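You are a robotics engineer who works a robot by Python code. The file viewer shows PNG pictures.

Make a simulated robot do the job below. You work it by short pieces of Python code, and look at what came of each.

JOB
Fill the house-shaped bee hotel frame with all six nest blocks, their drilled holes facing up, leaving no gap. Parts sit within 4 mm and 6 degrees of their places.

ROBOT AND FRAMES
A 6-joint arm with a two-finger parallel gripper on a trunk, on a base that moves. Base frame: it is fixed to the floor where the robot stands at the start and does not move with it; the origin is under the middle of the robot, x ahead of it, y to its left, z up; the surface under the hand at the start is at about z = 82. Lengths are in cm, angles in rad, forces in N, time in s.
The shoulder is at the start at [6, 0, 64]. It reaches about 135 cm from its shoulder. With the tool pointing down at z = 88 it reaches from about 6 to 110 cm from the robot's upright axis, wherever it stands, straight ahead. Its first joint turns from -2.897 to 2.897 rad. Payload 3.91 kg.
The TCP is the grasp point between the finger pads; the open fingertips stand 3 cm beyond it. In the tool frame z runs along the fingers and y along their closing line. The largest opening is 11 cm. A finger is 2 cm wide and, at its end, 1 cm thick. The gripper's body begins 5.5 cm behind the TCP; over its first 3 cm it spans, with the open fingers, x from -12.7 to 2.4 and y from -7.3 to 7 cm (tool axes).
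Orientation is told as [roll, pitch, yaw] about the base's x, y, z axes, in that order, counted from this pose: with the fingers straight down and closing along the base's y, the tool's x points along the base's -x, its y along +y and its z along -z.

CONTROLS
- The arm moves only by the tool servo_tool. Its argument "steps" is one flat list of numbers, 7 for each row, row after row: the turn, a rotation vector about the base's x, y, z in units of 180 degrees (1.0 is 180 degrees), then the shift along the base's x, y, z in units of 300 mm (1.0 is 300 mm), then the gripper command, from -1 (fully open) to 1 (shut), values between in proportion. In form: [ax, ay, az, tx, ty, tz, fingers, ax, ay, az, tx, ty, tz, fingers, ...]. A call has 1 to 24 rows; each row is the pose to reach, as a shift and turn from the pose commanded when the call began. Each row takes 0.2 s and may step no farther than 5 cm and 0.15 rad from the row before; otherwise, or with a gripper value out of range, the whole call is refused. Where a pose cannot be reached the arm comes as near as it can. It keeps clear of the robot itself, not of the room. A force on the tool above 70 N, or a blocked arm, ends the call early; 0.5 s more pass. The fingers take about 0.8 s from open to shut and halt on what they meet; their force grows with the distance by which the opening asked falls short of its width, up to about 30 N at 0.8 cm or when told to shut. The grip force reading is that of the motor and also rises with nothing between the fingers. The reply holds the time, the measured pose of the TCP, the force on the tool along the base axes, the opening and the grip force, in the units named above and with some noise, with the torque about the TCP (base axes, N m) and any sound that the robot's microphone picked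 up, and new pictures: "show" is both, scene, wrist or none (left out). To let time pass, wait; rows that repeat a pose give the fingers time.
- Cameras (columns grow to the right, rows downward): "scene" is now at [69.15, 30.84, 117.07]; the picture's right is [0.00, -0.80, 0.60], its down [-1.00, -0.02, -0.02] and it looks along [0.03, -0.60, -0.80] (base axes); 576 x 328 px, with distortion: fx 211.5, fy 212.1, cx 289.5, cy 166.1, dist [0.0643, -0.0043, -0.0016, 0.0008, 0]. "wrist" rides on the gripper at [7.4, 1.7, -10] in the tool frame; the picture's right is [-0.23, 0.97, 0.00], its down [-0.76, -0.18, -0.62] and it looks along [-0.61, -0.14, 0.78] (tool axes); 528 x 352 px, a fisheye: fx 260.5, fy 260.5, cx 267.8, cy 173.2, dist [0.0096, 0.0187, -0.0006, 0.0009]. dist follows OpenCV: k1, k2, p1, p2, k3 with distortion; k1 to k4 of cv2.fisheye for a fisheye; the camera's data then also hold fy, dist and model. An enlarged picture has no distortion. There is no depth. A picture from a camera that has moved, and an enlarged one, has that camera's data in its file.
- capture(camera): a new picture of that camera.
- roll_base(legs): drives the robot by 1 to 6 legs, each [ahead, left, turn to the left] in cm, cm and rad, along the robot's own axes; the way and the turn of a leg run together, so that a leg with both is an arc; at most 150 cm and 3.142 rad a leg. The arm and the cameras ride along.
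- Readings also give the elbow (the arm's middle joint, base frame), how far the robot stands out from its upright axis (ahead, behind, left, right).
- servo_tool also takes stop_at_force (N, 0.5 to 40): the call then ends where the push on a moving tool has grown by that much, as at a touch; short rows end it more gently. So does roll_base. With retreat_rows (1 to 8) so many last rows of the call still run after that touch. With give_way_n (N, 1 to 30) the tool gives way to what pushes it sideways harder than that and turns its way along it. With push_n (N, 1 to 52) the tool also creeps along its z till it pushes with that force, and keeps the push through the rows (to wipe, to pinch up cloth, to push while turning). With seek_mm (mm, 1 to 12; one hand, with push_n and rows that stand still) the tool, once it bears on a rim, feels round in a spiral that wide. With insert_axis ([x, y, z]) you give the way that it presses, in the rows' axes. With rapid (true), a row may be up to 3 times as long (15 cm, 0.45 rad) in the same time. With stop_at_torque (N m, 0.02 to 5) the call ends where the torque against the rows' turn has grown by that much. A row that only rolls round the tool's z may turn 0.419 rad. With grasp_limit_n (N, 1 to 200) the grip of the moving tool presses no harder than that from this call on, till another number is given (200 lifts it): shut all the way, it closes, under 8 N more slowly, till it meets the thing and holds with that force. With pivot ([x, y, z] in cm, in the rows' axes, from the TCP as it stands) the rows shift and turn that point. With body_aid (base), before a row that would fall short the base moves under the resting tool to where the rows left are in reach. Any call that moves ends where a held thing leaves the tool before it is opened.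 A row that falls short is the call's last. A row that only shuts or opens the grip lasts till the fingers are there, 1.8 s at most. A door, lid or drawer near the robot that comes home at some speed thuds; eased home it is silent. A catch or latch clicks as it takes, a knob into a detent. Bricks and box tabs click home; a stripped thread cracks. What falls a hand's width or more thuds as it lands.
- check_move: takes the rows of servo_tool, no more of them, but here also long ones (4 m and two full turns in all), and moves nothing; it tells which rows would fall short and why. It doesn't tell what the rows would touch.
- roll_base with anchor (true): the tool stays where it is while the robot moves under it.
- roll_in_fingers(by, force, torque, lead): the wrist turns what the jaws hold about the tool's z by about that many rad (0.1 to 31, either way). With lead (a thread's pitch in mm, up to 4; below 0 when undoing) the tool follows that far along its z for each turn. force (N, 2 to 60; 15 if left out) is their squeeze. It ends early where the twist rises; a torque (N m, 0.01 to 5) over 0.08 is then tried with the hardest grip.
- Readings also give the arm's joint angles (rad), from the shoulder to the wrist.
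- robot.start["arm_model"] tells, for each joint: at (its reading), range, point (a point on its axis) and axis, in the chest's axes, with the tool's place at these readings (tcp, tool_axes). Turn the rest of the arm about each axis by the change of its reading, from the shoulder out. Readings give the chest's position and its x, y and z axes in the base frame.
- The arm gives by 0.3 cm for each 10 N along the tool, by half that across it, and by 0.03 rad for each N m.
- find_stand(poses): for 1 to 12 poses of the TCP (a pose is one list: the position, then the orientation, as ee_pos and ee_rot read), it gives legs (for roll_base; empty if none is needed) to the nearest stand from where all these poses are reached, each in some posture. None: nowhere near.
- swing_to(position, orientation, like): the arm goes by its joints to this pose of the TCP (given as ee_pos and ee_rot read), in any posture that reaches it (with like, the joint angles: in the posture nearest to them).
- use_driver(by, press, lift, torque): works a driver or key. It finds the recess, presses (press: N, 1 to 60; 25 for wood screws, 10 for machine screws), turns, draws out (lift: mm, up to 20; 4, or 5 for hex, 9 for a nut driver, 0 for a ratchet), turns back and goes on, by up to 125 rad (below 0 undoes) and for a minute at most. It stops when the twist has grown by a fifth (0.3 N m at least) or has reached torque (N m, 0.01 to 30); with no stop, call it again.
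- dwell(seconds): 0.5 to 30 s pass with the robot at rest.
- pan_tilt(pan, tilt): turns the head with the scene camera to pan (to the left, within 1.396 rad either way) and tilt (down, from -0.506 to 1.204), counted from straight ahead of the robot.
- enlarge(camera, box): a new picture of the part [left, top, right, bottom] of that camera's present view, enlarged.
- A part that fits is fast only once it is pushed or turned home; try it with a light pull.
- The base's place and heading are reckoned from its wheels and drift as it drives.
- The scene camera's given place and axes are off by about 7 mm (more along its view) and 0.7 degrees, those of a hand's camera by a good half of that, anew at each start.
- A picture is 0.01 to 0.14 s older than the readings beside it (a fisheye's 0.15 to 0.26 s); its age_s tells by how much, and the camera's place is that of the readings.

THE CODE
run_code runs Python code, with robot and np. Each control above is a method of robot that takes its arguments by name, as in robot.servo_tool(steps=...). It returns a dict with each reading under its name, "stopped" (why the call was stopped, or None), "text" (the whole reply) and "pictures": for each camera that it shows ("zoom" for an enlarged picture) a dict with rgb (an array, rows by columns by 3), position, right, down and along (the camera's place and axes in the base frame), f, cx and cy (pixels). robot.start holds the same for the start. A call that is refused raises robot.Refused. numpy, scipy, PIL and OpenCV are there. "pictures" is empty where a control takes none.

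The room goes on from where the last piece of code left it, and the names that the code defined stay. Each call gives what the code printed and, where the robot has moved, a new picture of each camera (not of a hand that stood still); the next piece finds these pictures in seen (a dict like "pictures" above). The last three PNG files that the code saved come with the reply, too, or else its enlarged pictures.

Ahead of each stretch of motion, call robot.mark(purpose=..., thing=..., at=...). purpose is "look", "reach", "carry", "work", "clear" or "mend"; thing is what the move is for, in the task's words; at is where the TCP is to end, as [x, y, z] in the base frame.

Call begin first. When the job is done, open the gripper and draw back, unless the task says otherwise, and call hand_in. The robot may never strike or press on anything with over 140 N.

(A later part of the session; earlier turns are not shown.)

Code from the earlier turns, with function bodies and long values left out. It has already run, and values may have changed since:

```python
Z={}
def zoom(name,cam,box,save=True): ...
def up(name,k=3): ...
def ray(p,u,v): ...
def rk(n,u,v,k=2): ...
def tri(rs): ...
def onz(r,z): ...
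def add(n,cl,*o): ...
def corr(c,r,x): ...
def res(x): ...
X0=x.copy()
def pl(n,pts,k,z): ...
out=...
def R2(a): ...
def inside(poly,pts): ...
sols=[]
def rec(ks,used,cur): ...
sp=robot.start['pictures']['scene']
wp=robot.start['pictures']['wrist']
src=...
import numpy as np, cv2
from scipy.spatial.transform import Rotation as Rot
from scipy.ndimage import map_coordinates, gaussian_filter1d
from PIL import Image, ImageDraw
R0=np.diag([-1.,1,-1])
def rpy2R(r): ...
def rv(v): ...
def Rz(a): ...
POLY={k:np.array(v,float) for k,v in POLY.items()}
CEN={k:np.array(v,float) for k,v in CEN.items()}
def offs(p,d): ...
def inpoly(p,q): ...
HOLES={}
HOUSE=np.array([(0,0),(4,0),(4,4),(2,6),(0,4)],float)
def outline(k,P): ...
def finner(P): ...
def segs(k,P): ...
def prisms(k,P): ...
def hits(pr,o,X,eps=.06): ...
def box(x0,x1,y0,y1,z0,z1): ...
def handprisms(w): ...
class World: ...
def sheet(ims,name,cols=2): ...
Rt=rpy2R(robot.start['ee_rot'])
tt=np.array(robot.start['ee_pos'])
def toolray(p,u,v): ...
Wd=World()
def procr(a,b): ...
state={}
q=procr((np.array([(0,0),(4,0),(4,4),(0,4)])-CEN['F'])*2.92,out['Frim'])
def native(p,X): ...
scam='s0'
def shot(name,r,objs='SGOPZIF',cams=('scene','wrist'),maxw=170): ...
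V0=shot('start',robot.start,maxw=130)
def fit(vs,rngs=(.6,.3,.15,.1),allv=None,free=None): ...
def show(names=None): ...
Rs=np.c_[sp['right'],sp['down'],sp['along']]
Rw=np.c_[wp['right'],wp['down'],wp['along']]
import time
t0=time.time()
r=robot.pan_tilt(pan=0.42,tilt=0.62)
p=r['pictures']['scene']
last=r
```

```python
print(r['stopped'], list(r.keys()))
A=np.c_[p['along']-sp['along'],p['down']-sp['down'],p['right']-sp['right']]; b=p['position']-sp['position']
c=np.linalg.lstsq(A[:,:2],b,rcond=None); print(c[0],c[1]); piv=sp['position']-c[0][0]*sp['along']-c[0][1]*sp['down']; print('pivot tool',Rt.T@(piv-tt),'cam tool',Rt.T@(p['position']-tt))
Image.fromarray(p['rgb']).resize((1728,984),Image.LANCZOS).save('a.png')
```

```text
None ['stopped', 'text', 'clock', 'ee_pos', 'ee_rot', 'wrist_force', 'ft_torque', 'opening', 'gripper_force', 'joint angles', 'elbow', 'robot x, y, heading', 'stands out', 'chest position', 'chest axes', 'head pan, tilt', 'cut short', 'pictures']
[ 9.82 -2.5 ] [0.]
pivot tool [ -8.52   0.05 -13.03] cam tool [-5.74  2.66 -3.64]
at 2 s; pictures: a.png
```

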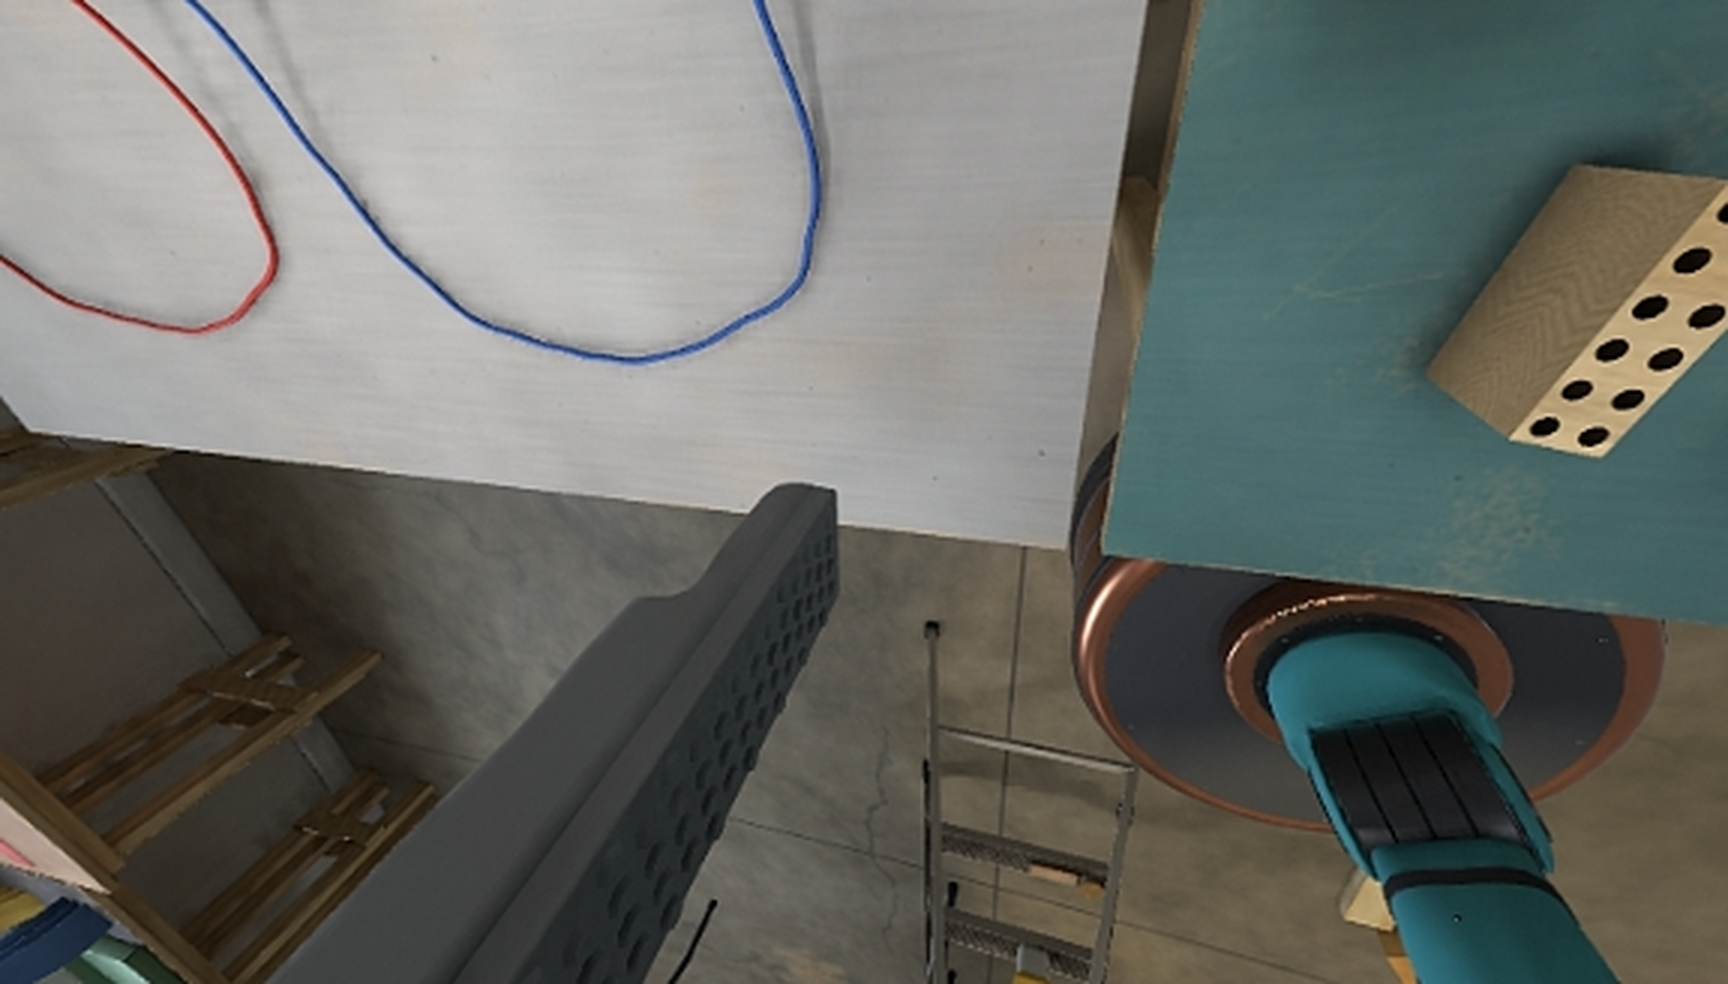

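```python
from scipy.interpolate import PchipInterpolator
def Rof(yaw,lean=0): return Rz(yaw)@rv([0,-lean,0])@R0
cmd=dict(t=np.array([57.88,36.66,111.855]),R=Rof(0,-.0005),w=11.,yaw=0.)
def gval(w): return float(np.clip(1-2*w/11.,-1,1))
def rows_of(poses):
    o=[]
    for t,R,w in poses: o+=list(Rot.from_matrix(R@cmd['R'].T).as_rotvec()/np.pi)+list((t-cmd['t'])/30)+[gval(w)]
    return [float(a) for a in o]
def yaw_of(R,near):
    y=np.arctan2(-R[0,1],R[1,1]); return y+2*np.pi*np.round((near-y)/2/np.pi)
def path(wps,n=None,vmax=4.2,wmax=.135,ease=.25,nmin=3):
    """wps: (pos, R, yaw hint, opening); a smooth path from the commanded pose through them"""
    Q=[]
    for t,R,yh,w in [(cmd['t'],cmd['R'],cmd['yaw'],cmd['w'])]+list(wps):
        y=yaw_of(R,yh); Q.append(np.r_[t,y,Rot.from_matrix(Rz(-y)@R@R0.T).as_rotvec(),w])
    Q=np.array(Q); d=np.diff(Q,axis=0); L=np.maximum(np.maximum(np.linalg.norm(d[:,:3],axis=1)/vmax,np.linalg.norm(d[:,3:7],axis=1)/wmax),.3)
    f=PchipInterpolator(np.r_[0,np.cumsum(L)],Q,axis=0); s=np.linspace(0,L.sum(),600); q=f(s); d=np.diff(q,axis=0)
    c=np.r_[0,np.cumsum(np.maximum(np.maximum(np.linalg.norm(d[:,:3],axis=1)/vmax,np.linalg.norm(d[:,3:7],axis=1)/wmax),1e-4))]
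    n=n or max(nmin,int(np.ceil(c[-1]/(1-ease))))
    if n>24: n=24; ease=max(1-c[-1]/24,.02)
    u=np.linspace(0,1,2001); vv=np.minimum(1,np.minimum(u,1-u)/ease); pp=np.cumsum(vv); pp/=pp[-1]
    ss=np.interp(np.interp(np.arange(1,n+1)/n,u,pp)*c[-1],c,s); q=f(ss); q[-1]=Q[-1]
    return [(a[:3],Rz(a[3])@rv(a[4:7])@R0,a[7]) for a in q]
def wallx(y): return 90.0-(y-24)*np.tan(np.radians(2.9))
HP=np.array([(sx*2.4,sy*7,z) for sx in(1,-1) for sy in(1,-1) for z in(-5.5,-14)]+[(-11.2,y,z) for y in(-2.5,2.5) for z in(-11,-16)]+[(-7.4,y,-3) for y in(1,4.3)]+[(-4.2,y,-2) for y in(1,4.3)]+[(10.5,y,z) for y in(-.5,4) for z in(-9,-14)]+[(sx,sy*6.5,3) for sx in(1,-1) for sy in(1,-1)])
def margins(poses):
    m=[min(wallx(X[:,1])-X[:,0]) for X in [HP@R.T+t for t,R,w in poses]]; return np.round(min(m),2)
def go(poses,**kw):
    global last
    r=robot.servo_tool(steps=rows_of(poses),**kw); last=r
    y=cmd['yaw']
    for t,R,w in poses: y=yaw_of(R,y)
    cmd.update(t=np.array(t,float),R=R,w=w,yaw=y)
    e=np.array(r['ee_pos'])-t; er=Rot.from_matrix(rpy2R(r['ee_rot'])@R.T).as_rotvec()
    print('t',r['clock'],'stopped',r['stopped'],'pos',r['ee_pos'],'err',e,np.round(er,4).tolist(),'F',r['wrist_force'],'T',r['ft_torque'],'open',r['opening'],r['gripper_force'],'out',r['stands out'][0],'q',r['joint angles'])
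    extra=[k for k in r if k not in robot.start and k not in('stopped','text','pictures')]
    if extra: print({k:r[k] for k in extra})
    return r
yP=np.radians(-90.5)
ps=path([(np.array([72.5,17,104.]),Rof(np.radians(-62)),-1,8.8),(np.array([80.5,7.4,96.5]),Rof(yP),yP,7.6)])
print(len(ps),margins(ps)); c=robot.check_move(steps=rows_of(ps)); print(c['text'])
```

```text
16 3.2
every row is in reach
at 2 s; pictures: scene, wrist
```

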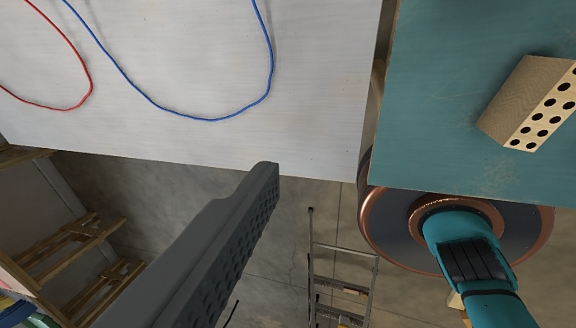

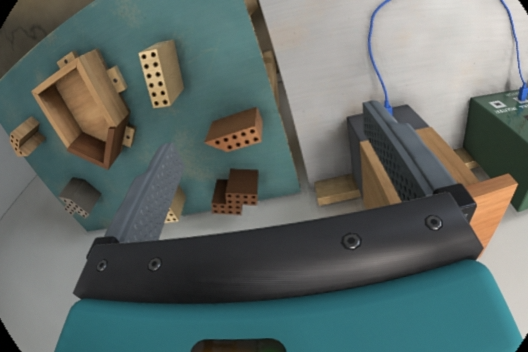

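```python
scam='s1'; Wd.par('c_s1',Wd.P['c_s0'],[.5,.5,.8,.01,.01,.01],mean=np.zeros(6))
V1=shot('start2',last,objs='I',cams=('scene',))
robot.mark(purpose='reach',thing='large pale nest block',at=[82.5,7.4,89.2])
r=go(ps); print(r['text'])
V2=shot('hovP',r); print(len(V2))
sheet([Wd.draw(v,1) for v in V1+V2 if v['cam']!='w'],'a.png',3); sheet([Wd.draw(v,1) for v in V2 if v['cam']=='w'],'b.png',3)
```

```text
t 6.5 stopped None pos [80.32, 7.18, 96.55] err [-0.18 -0.22  0.05] [-0.003, 0.002, -0.0045] F [0.0, 0.1, 0.3] T [-0.01, -0.03, 0.04] open 7.63 0.0 out 86.0 q [-0.098, 0.255, 0.0, 1.45, -0.002, 1.433, 1.681]
{"joints allow a turn about the tool's z of": [1.222, -4.538]}
clock: 6.5
ee_pos: [80.32, 7.18, 96.55]
ee_rot: [-0.002, -0.003, -1.584]
wrist_force: [0.0, 0.1, 0.3]
ft_torque: [-0.01, -0.03, 0.04]
opening: 7.63
gripper_force: 0.0
joint angles: [-0.098, 0.255, 0.0, 1.45, -0.002, 1.433, 1.681]
elbow: [25.18, 1.91, 120.15]
joints allow a turn about the tool's z of: [1.222, -4.538]
robot x, y, heading: [-0.21, -0.05, -0.002]
stands out: [86.0, 30.5, 30.5, 30.5]
chest position: [6.19, 0.04, 63.96]
chest axes: [[1.0, 0.0, -0.0042], [0.0, 1.0, -0.0003], [0.0042, 0.0003, 1.0]]
head pan, tilt: [0.272, 0.529]
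9
at 7 s; pictures: scene, wrist, a.png, b.png
```

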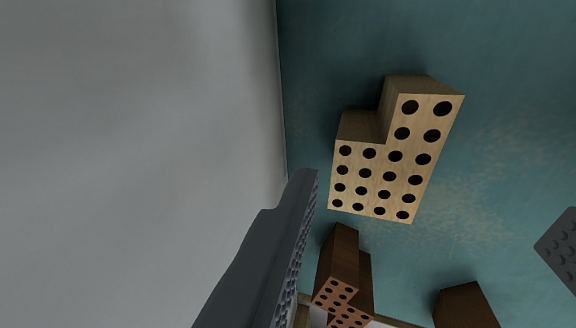

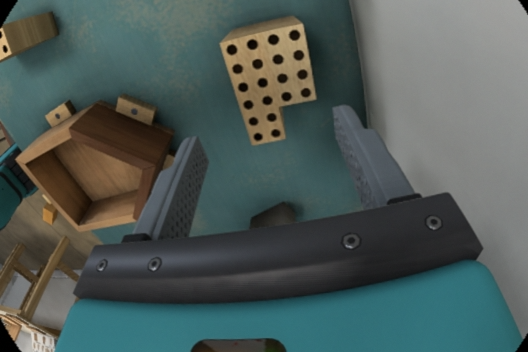

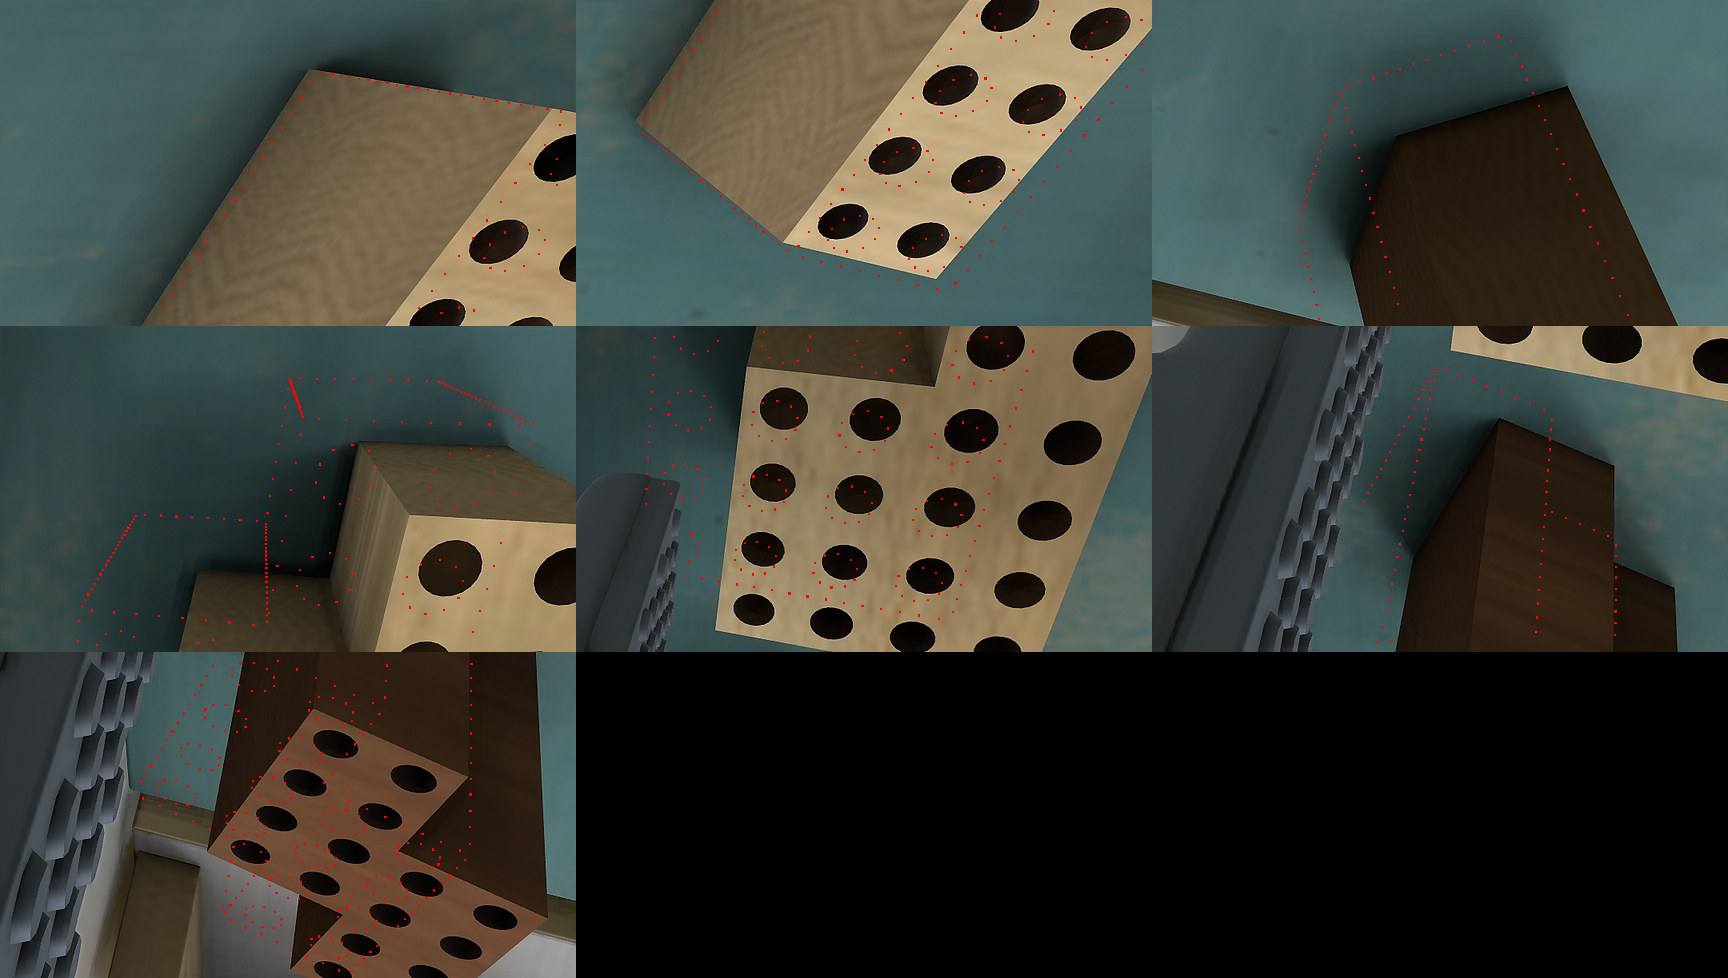

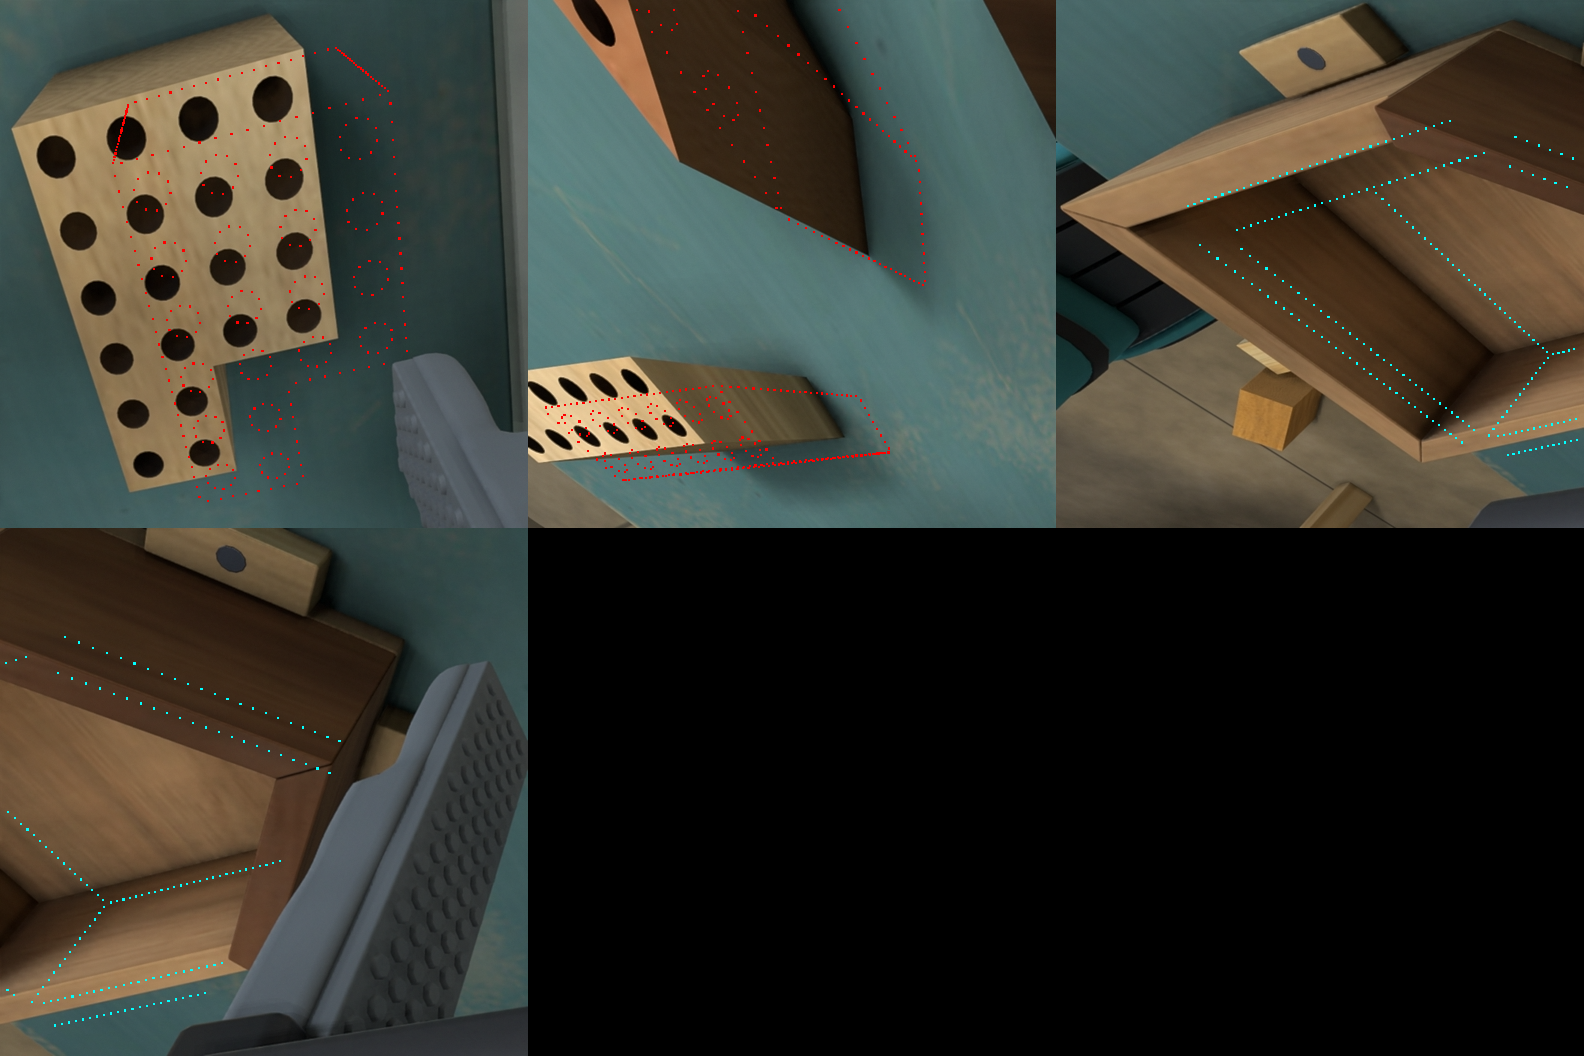

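```python
def manual(v,k,pts):
    S=segs(k,Wd.P); si=[];st=[];q=[];n=[]
    for (u_,v_,z),px in pts:
        X=np.r_[(np.array([u_,v_])-CEN[k])*Wd.P['blk'][0],z]
        if k=='F':
            m=len(S)-5+int(np.argmin(np.linalg.norm(S[-5:,0,:2]-X[:2],axis=1)))
        else:
            N=len(POLY[k]); m=2*N+int(np.argmin(np.linalg.norm(S[2*N:,0,:2]-X[:2],axis=1)))
        for nn in((1,0),(0,1)): si.append(m); st.append(float(z)); q.append(px); n.append(nn)
    v['m']={k:dict(sel=(np.array(si),np.array(st),np.zeros(0,int),np.zeros(0)),q=np.array(q,float),n=np.array(n,float),w=np.ones(len(si))*3)}
sv=[v for v in V1+V2 if v['cam']!='w']; wv=[v for v in V2 if v['cam']=='w']
manual(wv[0],'P',[((0,0,1),(12,128)),((3,0,1),(130,491)),((3,1,1),(235,471)),((2,1,1),(215,366)),((2,2,1),(338,338)),((0,2,1),(304,49)),((0,2,0),(272,15))])
manual(wv[2],'F',[((0,0,1),(71,228)),((4,0,1),(365,440)),((4,0,0),(438,354))])
manual(sv[4],'P',[((2,2,1),(171,41)),((2,1,1),(359,60)),((0,2,1),(139,304))])
manual(sv[3],'P',[((3,1,1),(409,189)),((3,1,0),(357,117)),((2,2,0),(198,245))])
manual(sv[6],'Z',[((2,3,1),(313,57)),((3,3,1),(468,125)),((2,1,1),(208,198)),((4,2,1),(548,264))])
manual(sv[1],'I',[((1,2,1),(207,242)),((2,2,1),(361,278)),((1,2,0),(61,121))])
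print(Wd.solve(Wd.views,it=4,c=100),Wd.solve(Wd.views,it=3,c=3))
fit(Wd.views,(.25,.12,.08)); show()
sheet([Wd.draw(v,1) for v in sv],'a.png',3); sheet([Wd.draw(v,1) for v in wv],'b.png',3)
```

```text
(4582, 0.14) (4582, 0.137)
0.25 (6294, 0.149); 0.12 (6285, 0.136); 0.08 (6282, 0.133); 
blk [2.794 0.038 6.985] sd [0.009 0.001 0.022]
frm [0.068 1.177 1.192 4.922 5.533 0.006] sd [0.005 0.006 0.01  0.017 0.02  0.009]
zT [82.    82.909] sd [0.291 0.291]
c_w [ 0.038 -0.115  0.263 -0.003 -0.001  0.004] sd [0.096 0.19  0.233 0.001 0.003 0.003]
c_s0 [-0.767  0.534 -0.788 -0.01  -0.004 -0.002] sd [0.179 0.101 0.232 0.003 0.001 0.003]
t_S [ 55.955 -15.762  -2.582] sd [0.117 0.094 0.005]
r_S [0.365] sd [0.01]
t_G [ 75.57  -13.548   1.957] sd [0.128 0.121 0.005]
r_G [0.364] sd [0.008]
t_O [69.049 29.419 -3.041] sd [0.094 0.09  0.004]
r_O [0.373] sd [0.004]
t_P [81.118  8.77  -1.584] sd [0.09  0.115 0.004]
r_P [0.373] sd [0.003]
t_Z [81.69  24.91   2.845] sd [0.106 0.125 0.004]
r_Z [0.374] sd [0.003]
t_I [56.728 21.287 -1.731] sd [0.056 0.049 0.004]
r_I [0.372] sd [0.003]
F [56.107  3.4   -1.523] sd [0.049 0.045 0.004]
h_start [-0.033 -0.073  0.011 -0.     0.    -0.001] sd [0.033 0.032 0.03  0.001 0.001 0.001]
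c_s1 [-0.507  0.552 -0.756 -0.008 -0.005 -0.001] sd [0.126 0.176 0.237 0.001 0.002 0.003]
h_start2 [ 0.026  0.073 -0.012  0.001 -0.     0.   ] sd [0.033 0.032 0.031 0.001 0.001 0.001]
h_hovP [ 0.008 -0.002 -0.     0.     0.     0.   ] sd [0.04  0.04  0.038 0.001 0.001 0.001]
at 7 s; pictures: a.png, b.png
```

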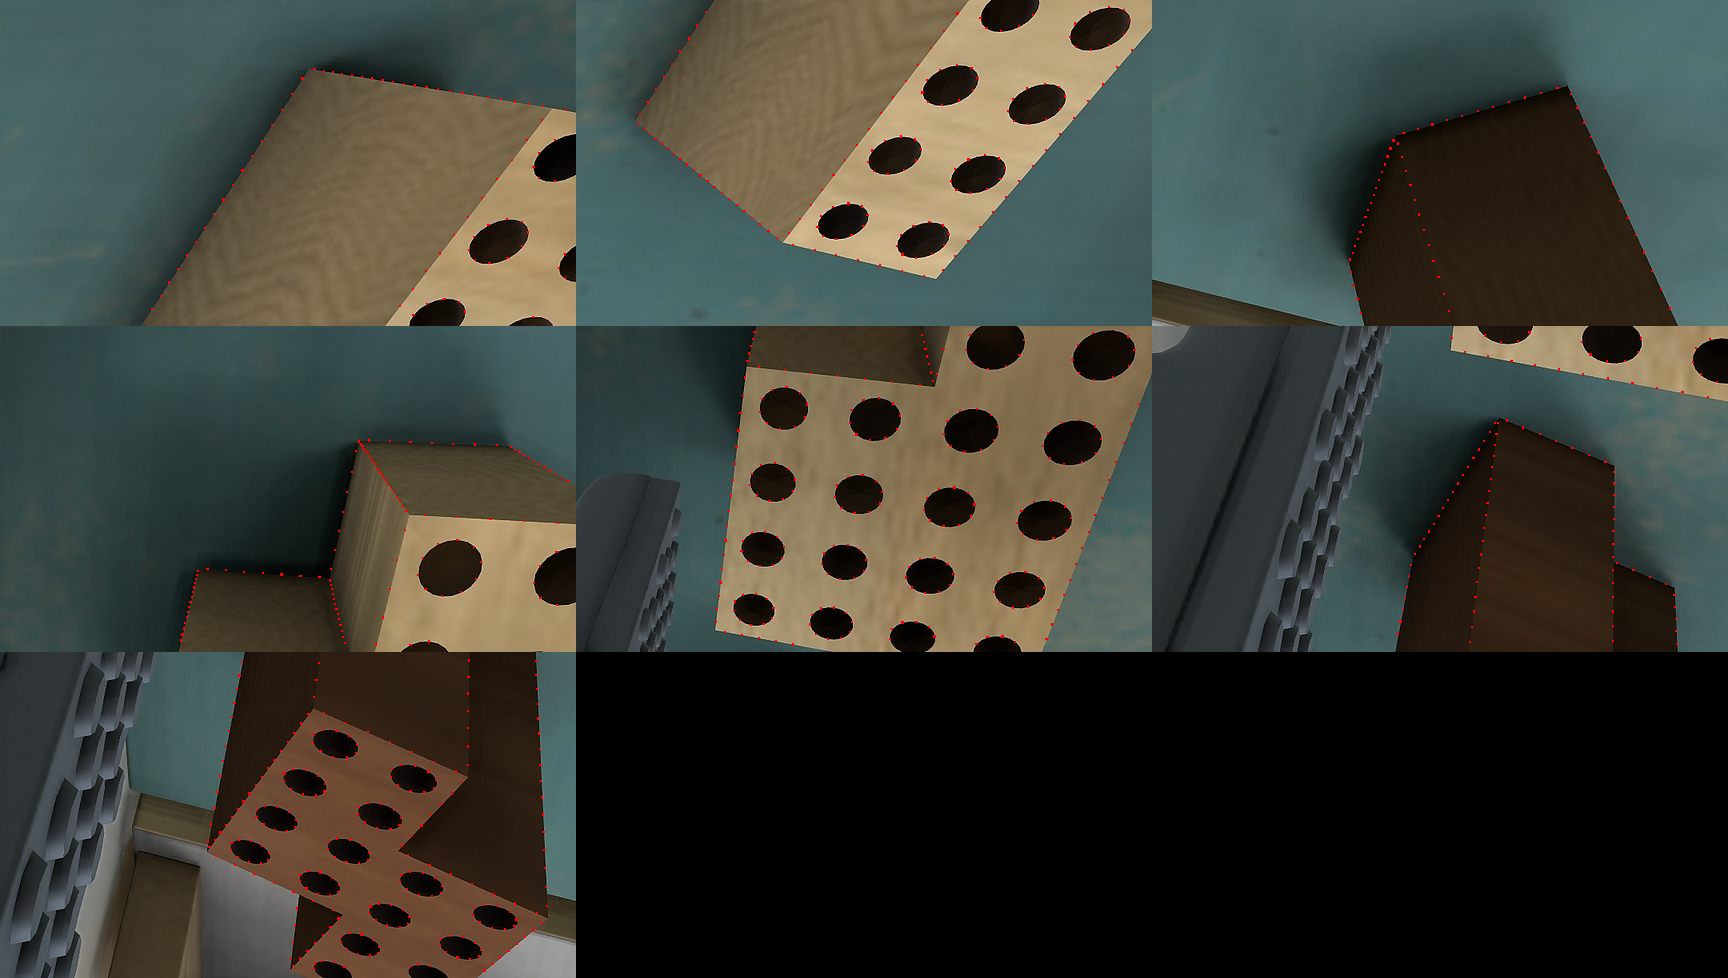

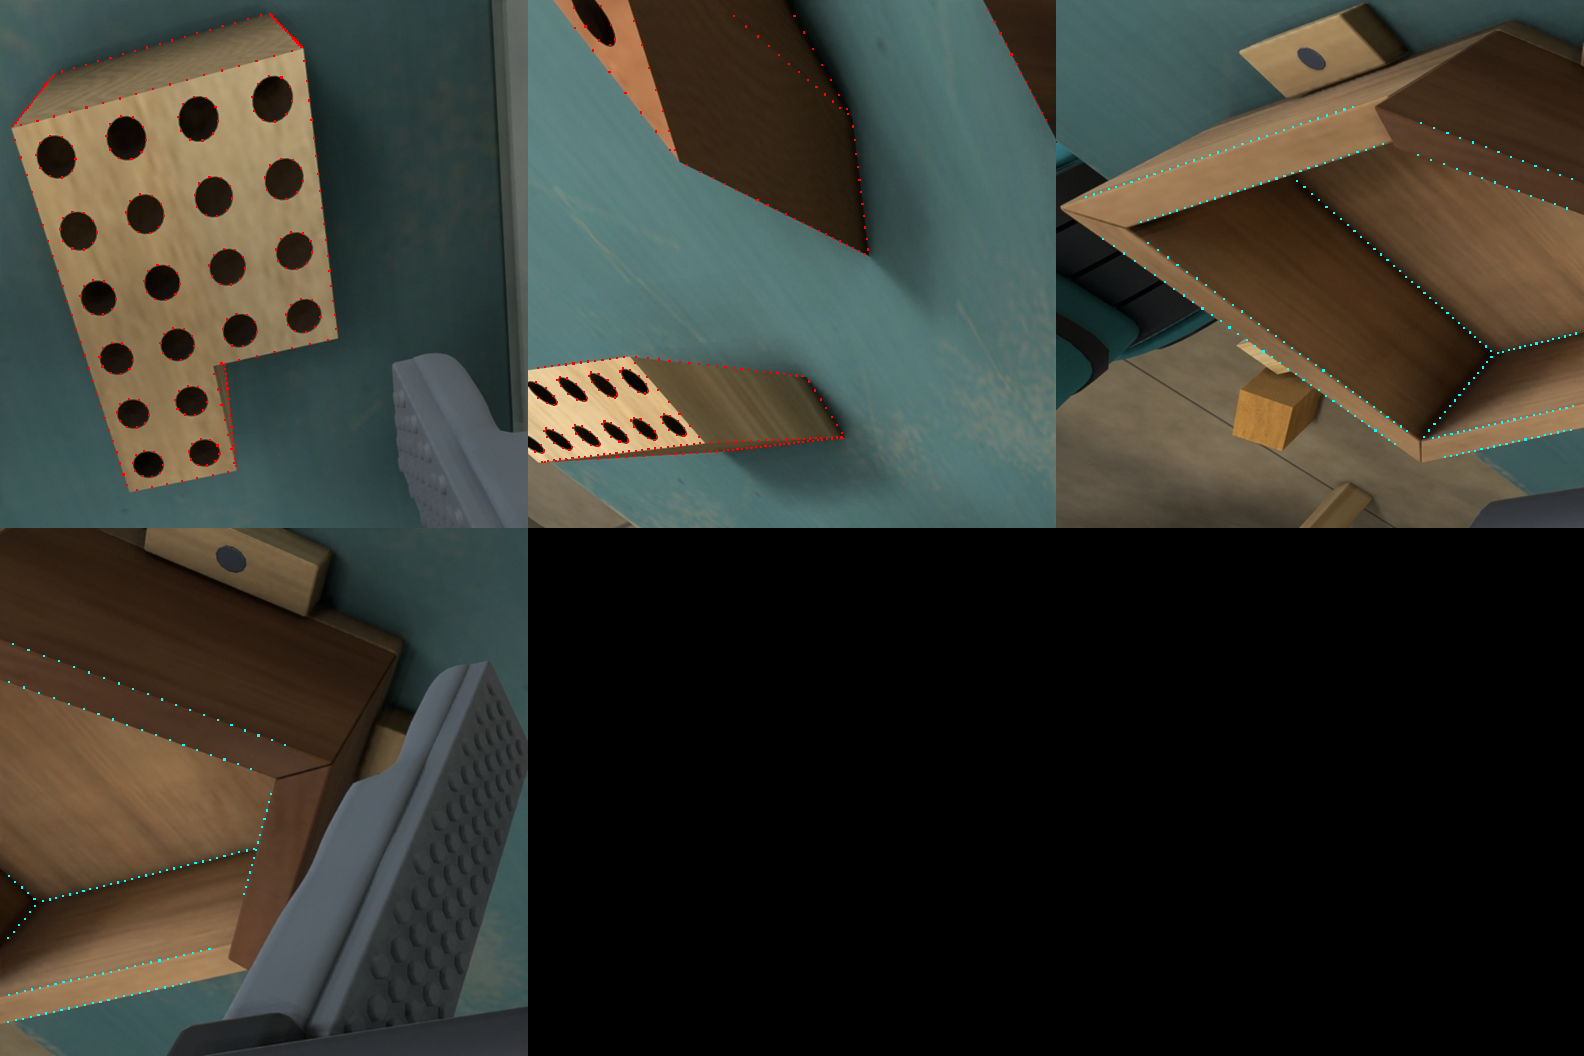

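```python
seen_=set()
for v in Wd.views:
    key=(v['shot'],v['cam'])
    if key in seen_: continue
    seen_.add(key); print(key,np.round(v['tc'],3),np.round(Rot.from_matrix(v['Rc']).as_rotvec(),4).tolist())
def vray(v,u,w):
    R,t=Wd.cam(v,Wd.P); d=R@np.array([(u-v['cx'])/v['f'],(w-v['cy'])/v['f'],1]); return t,d/np.linalg.norm(d)
def zv(sh,cam,box):
    z=robot.enlarge(camera=cam,box=box)['pictures']['zoom']; v=Wd.addview(sh,scam if cam=='scene' else 'w',z); Wd.views.pop(); return v
print('table edge',onz(vray(wv[0],490,10),82),onz(vray(wv[0],511,420),82))
for n,pts in [('s_Z',[(310,3),(1150,247)]),('s_P',[(1150,162)])]:
    v=Wd.addview('start','s0',Z[n]); Wd.views.pop()
    for u,w in pts: print(onz(vray(v,u/2,w/2),82))
v=Wd.addview('start','s0',Z['s_base']); Wd.views.pop(); a=onz(vray(v,453/2,120),0); b=onz(vray(v,463/2,320),0)
v=Wd.addview('start','s0',Z['s_wall']); Wd.views.pop(); o,d=vray(v,300,97); n=np.array([-(a-b)[1],(a-b)[0],0]); n/=np.linalg.norm(n); c=o+((a-o)@n-1.5)/(d@n)*d; print(c,[c[0]-(y-c[1])*np.tan(np.radians(2.75)) for y in (24,8)])
fv=[zv('hovP','wrist',[140,110,240,210]),zv('hovP','wrist',[310,85,410,185]),zv('hovP','scene',[220,150,380,240]),zv('hovP','scene',[420,190,576,300])]
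sheet([Image.fromarray(v['rgb']) for v in fv],'a.png',2); im=Image.open('a.png'); im.resize((im.width*3//2,im.height*3//2),Image.BICUBIC).save('a.png')
```

```text
('start', 's0') [-11.28  -5.8   -5.23] [0.525, 0.4845, -1.5204]
('start', 'w') [  7.3    1.93 -10.05] [-0.476, -0.6023, 1.722]
('start2', 's1') [-5.71  2.64 -3.64] [-0.6254, 0.2064, -1.5927]
('hovP', 's1') [-5.63  2.71 -3.66] [-0.628, 0.2057, -1.5934]
('hovP', 'w') [  7.51   1.72 -10.08] [-0.4785, -0.6, 1.7232]
table edge [89.17 11.08 82.  ] [89.71 -0.52 82.  ]
[88.35 27.79 82.  ]
[89.15 12.26 82.  ]
[ 90.17 -10.46  82.  ]
[  96.68 -138.4    75.71] [np.float64(88.8775833908505), np.float64(89.6461185026135)]
at 7 s; pictures: a.png
```

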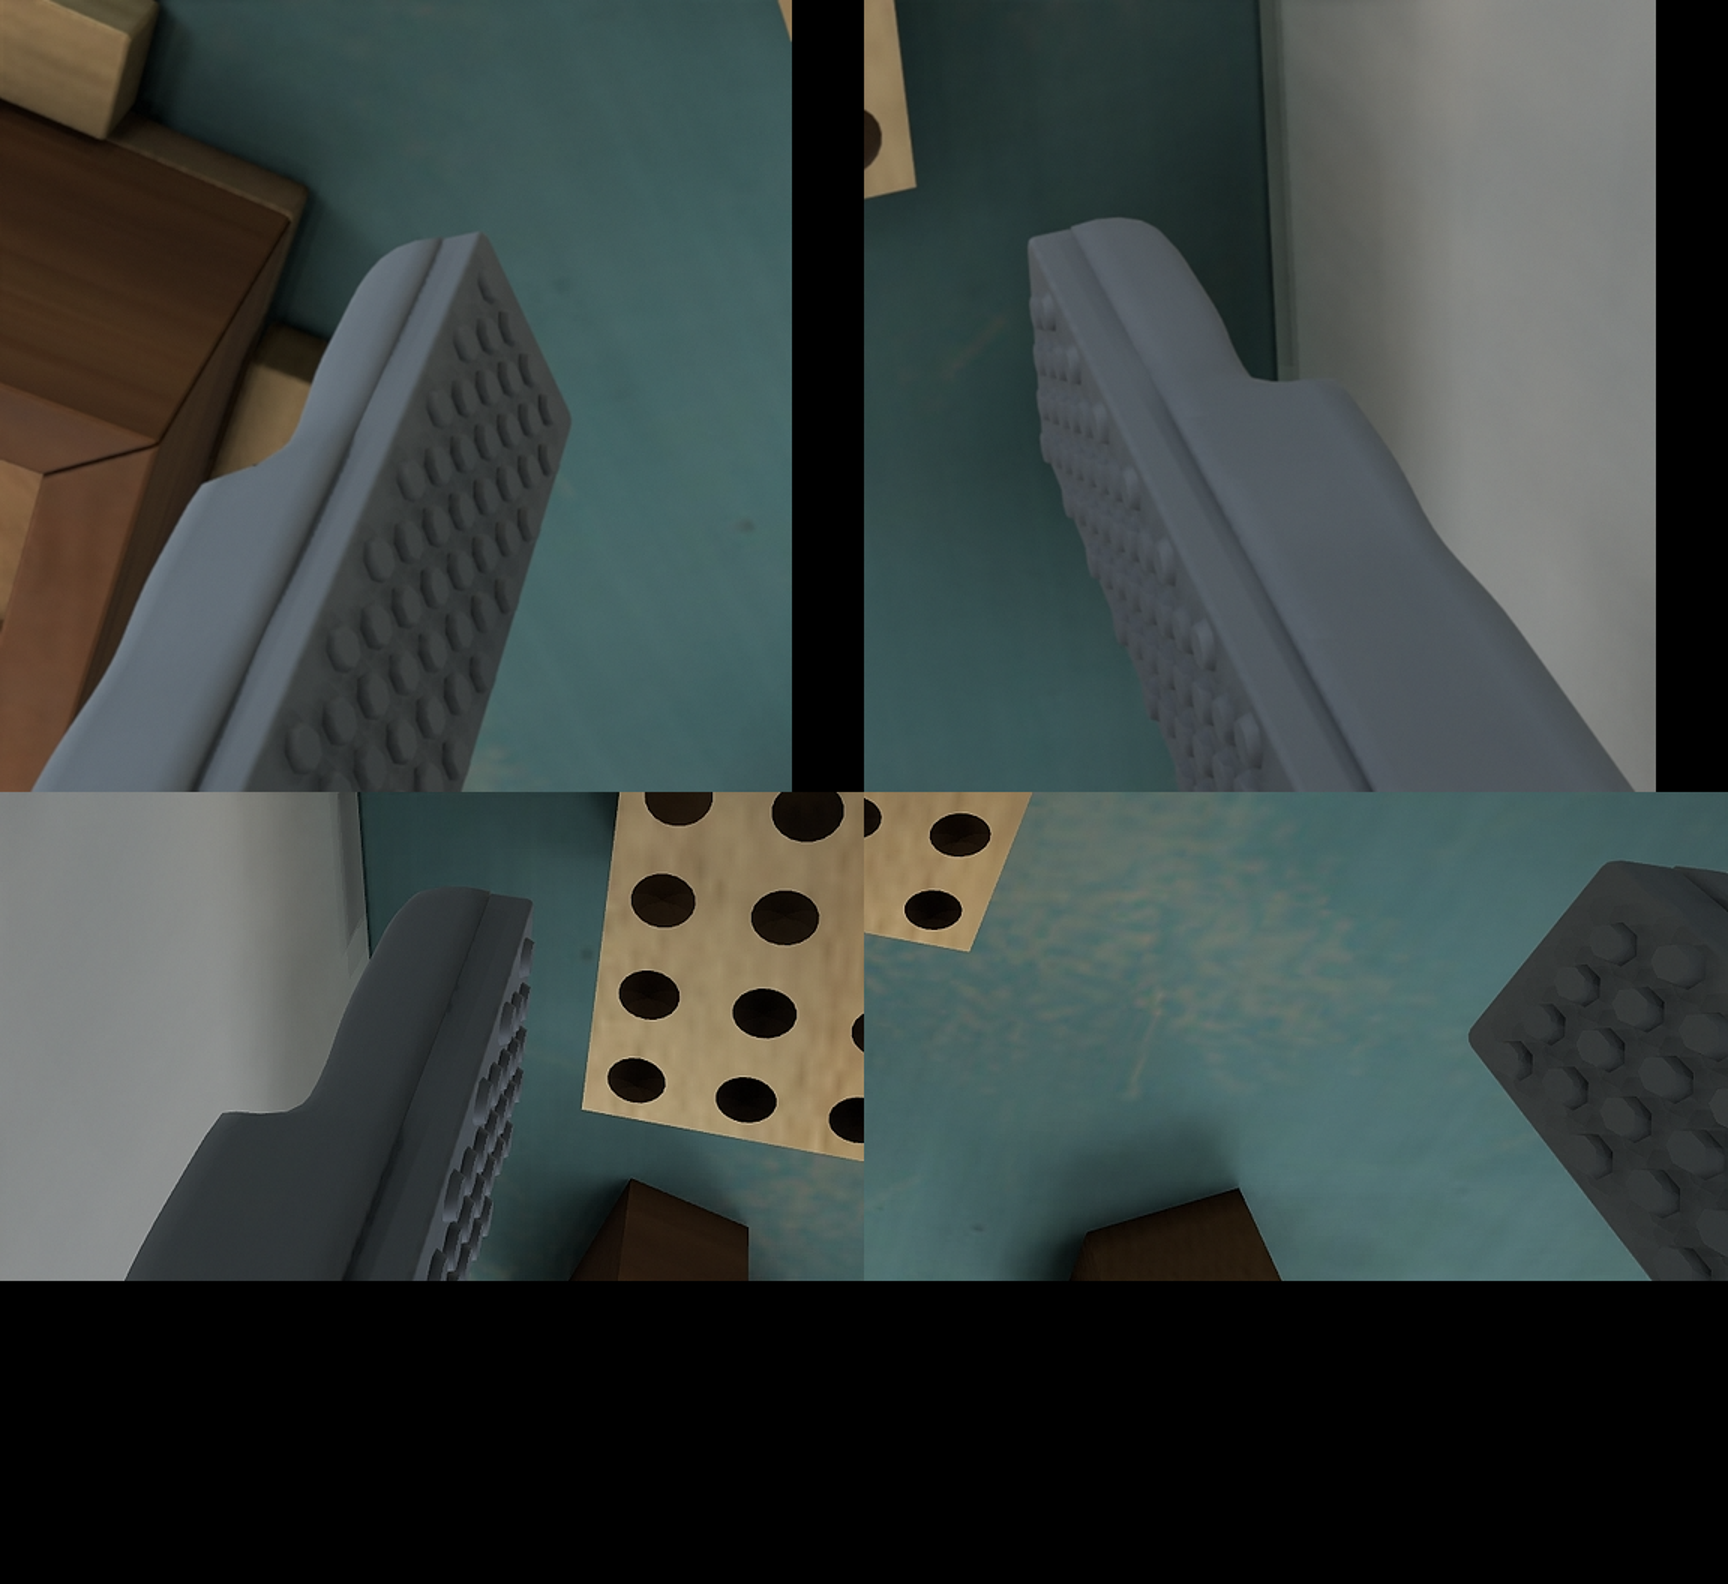

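```python
MOUNT={}
for v in Wd.views: MOUNT.setdefault(v['cam'],(v['Rc'].copy(),v['tc'].copy()))
_add=World.addview
def addview2(s,sh,cam,p):
    v=_add(s,sh,cam,p); v['raw']=(v['Rc'],v['tc']); v['Rc'],v['tc']=MOUNT[cam]; return v
World.addview=addview2
for v in Wd.views+fv: v['raw']=(v['Rc'],v['tc']); v['Rc'],v['tc']=MOUNT[v['cam']]
print(Wd.solve(Wd.views,it=4,c=30)); fit(Wd.views,(.12,.08)); show()
def tooltri(a):
    X,e=tri([vray(v,(u+.5)/1.5-.5,(w+.5)/1.5-.5) for v,u,w in a]); R,t=Wd.hand(a[0][0]['shot'],Wd.P); return R.T@(X-t),e
print(tooltri([(fv[0],483,230),(fv[3],1465-864,1037-792)]),tooltri([(fv[0],573,418),(fv[3],1611-864,858-792)]))
def toolplane(v,u,w,ax,val):
    o,d=vray(v,(u+.5)/1.5-.5,(w+.5)/1.5-.5); R,t=Wd.hand(v['shot'],Wd.P); o=R.T@(o-t); d=R.T@d; return o+d*(val-o[ax])/d[ax]
print(toolplane(fv[1],1028-864,240,2,3),toolplane(fv[2],533,898-792,2,3))
```

```text
(6282, 0.134)
0.12 (6261, 0.133); 0.08 (6259, 0.13); 
blk [2.798 0.038 6.994] sd [0.009 0.001 0.022]
frm [0.066 1.179 1.194 4.93  5.541 0.007] sd [0.005 0.006 0.01  0.017 0.02  0.009]
zT [81.937 82.843] sd [0.291 0.291]
c_w [-0.154 -0.146  0.242 -0.003 -0.001  0.005] sd [0.095 0.19  0.233 0.001 0.003 0.003]
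c_s0 [-0.618  0.59  -0.662 -0.01  -0.005 -0.001] sd [0.179 0.101 0.232 0.003 0.001 0.003]
t_S [ 55.906 -15.915  -2.582] sd [0.118 0.094 0.005]
r_S [0.365] sd [0.01]
t_G [ 75.549 -13.707   1.957] sd [0.128 0.121 0.005]
r_G [0.364] sd [0.008]
t_O [69.034 29.32  -3.041] sd [0.094 0.09  0.004]
r_O [0.373] sd [0.004]
t_P [81.115  8.636 -1.584] sd [0.09  0.115 0.004]
r_P [0.374] sd [0.003]
t_Z [81.694 24.8    2.845] sd [0.106 0.125 0.004]
r_Z [0.375] sd [0.003]
t_I [56.692 21.181 -1.731] sd [0.056 0.049 0.004]
r_I [0.373] sd [0.003]
F [56.063  3.267 -1.524] sd [0.049 0.045 0.004]
h_start [ 0.003  0.017  0.011 -0.001 -0.    -0.   ] sd [0.033 0.032 0.03  0.001 0.001 0.001]
c_s1 [-0.578  0.476 -0.749 -0.009 -0.005 -0.001] sd [0.126 0.175 0.237 0.001 0.002 0.003]
h_start2 [-0.008 -0.02  -0.006 -0.001 -0.    -0.001] sd [0.033 0.032 0.031 0.001 0.001 0.001]
h_hovP [ 0.007  0.001 -0.005  0.    -0.002  0.001] sd [0.04  0.04  0.038 0.001 0.001 0.001]
(array([ 0.99, -3.89,  3.01]), np.float64(0.0033775518835878512)) (array([-0.95, -3.89,  3.02]), np.float64(0.014012624000215287))
[0.97 3.89 3.  ] [-0.98  3.87  3.  ]
at 7 s; pictures: none, as the robot has not moved
```

```python
def wallx(y): return 88.5-(y-24.8)*np.tan(np.radians(2.75))
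HP=np.array([(sx*2.4,sy*5.8,z) for sx in(1,-1) for sy in(1,-1) for z in(-5.5,-14)]+[(-11.2,y,z) for y in(-2.5,2.5) for z in(-11,-16)]+[(-7.9,y,-3.5) for y in(.6,4.3)]+[(-4.2,y,-2) for y in(.6,4.3)]+[(10.5,y,z) for y in(-.5,4) for z in(-9,-14)]+[(sx,sy*5.5,3) for sx in(1,-1) for sy in(1,-1)])
def sync(sh):
    R,t=Wd.hand(sh,Wd.P); cmd.update(t=t,R=R,yaw=yaw_of(R,cmd['yaw']))
def grasp_pose(k,uv,dyaw,depth,lean=0):
    q=Wd.P['t_'+k]; xy=q[:2]+R2(q[2])@((np.array(uv)-CEN[k])*Wd.P['blk'][0]); y=q[2]+dyaw; R=Rof(y,lean)
    tip=np.r_[xy,Wd.P['zT'][0]+Wd.P['blk'][2]-depth+abs(np.sin(lean))*1.0]   # middle of the fingers' end
    return tip-3*R[:,2],R,y
sync('hovP'); tg,Rg,yg=grasp_pose('P',(1.3,1),0,1.7); print(tg,np.degrees(yg))
ps=path([(tg+[0,0,3.],Rg,yg,7.6),(tg,Rg,yg,7.6)],vmax=1.6,ease=.35); print(len(ps),margins(ps))
r=go(ps); V=shot('atP',r,objs='PZF'); fit(V,(.3,.12,.08),free=lambda n:n=='h_atP'); show(['h_atP']); R,t=Wd.hand('atP',Wd.P); print(t-tg,Rot.from_matrix(R@Rg.T).as_rotvec()*1000)
```

```text
[81.11  8.64 90.23] -90.75324979425916
7 2.22
t 8.3 stopped None pos [81.21, 8.85, 90.33] err [0.1  0.21 0.1 ] [-0.004, 0.0031, -0.0001] F [0.3, 0.2, -0.5] T [-0.02, -0.01, 0.0] open 7.63 0.1 out 86.9 q [-0.117, 0.283, 0.0, 1.525, -0.002, 1.33, 1.7]
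{"joints allow a turn about the tool's z of": [1.222, -4.712]}
0.3 (1197, 2.435); 0.12 (1217, 1.342); 0.08 (1104, 0.984); 
h_atP [-0.04  -0.147 -0.023  0.001  0.003  0.001] sd [0.002 0.002 0.003 0.    0.    0.   ]
[0.05 0.07 0.08] [-3.42  6.47  0.95]
at 8 s; pictures: scene, wrist, 073_zoom.png, 074_zoom.png, 075_zoom.png
```

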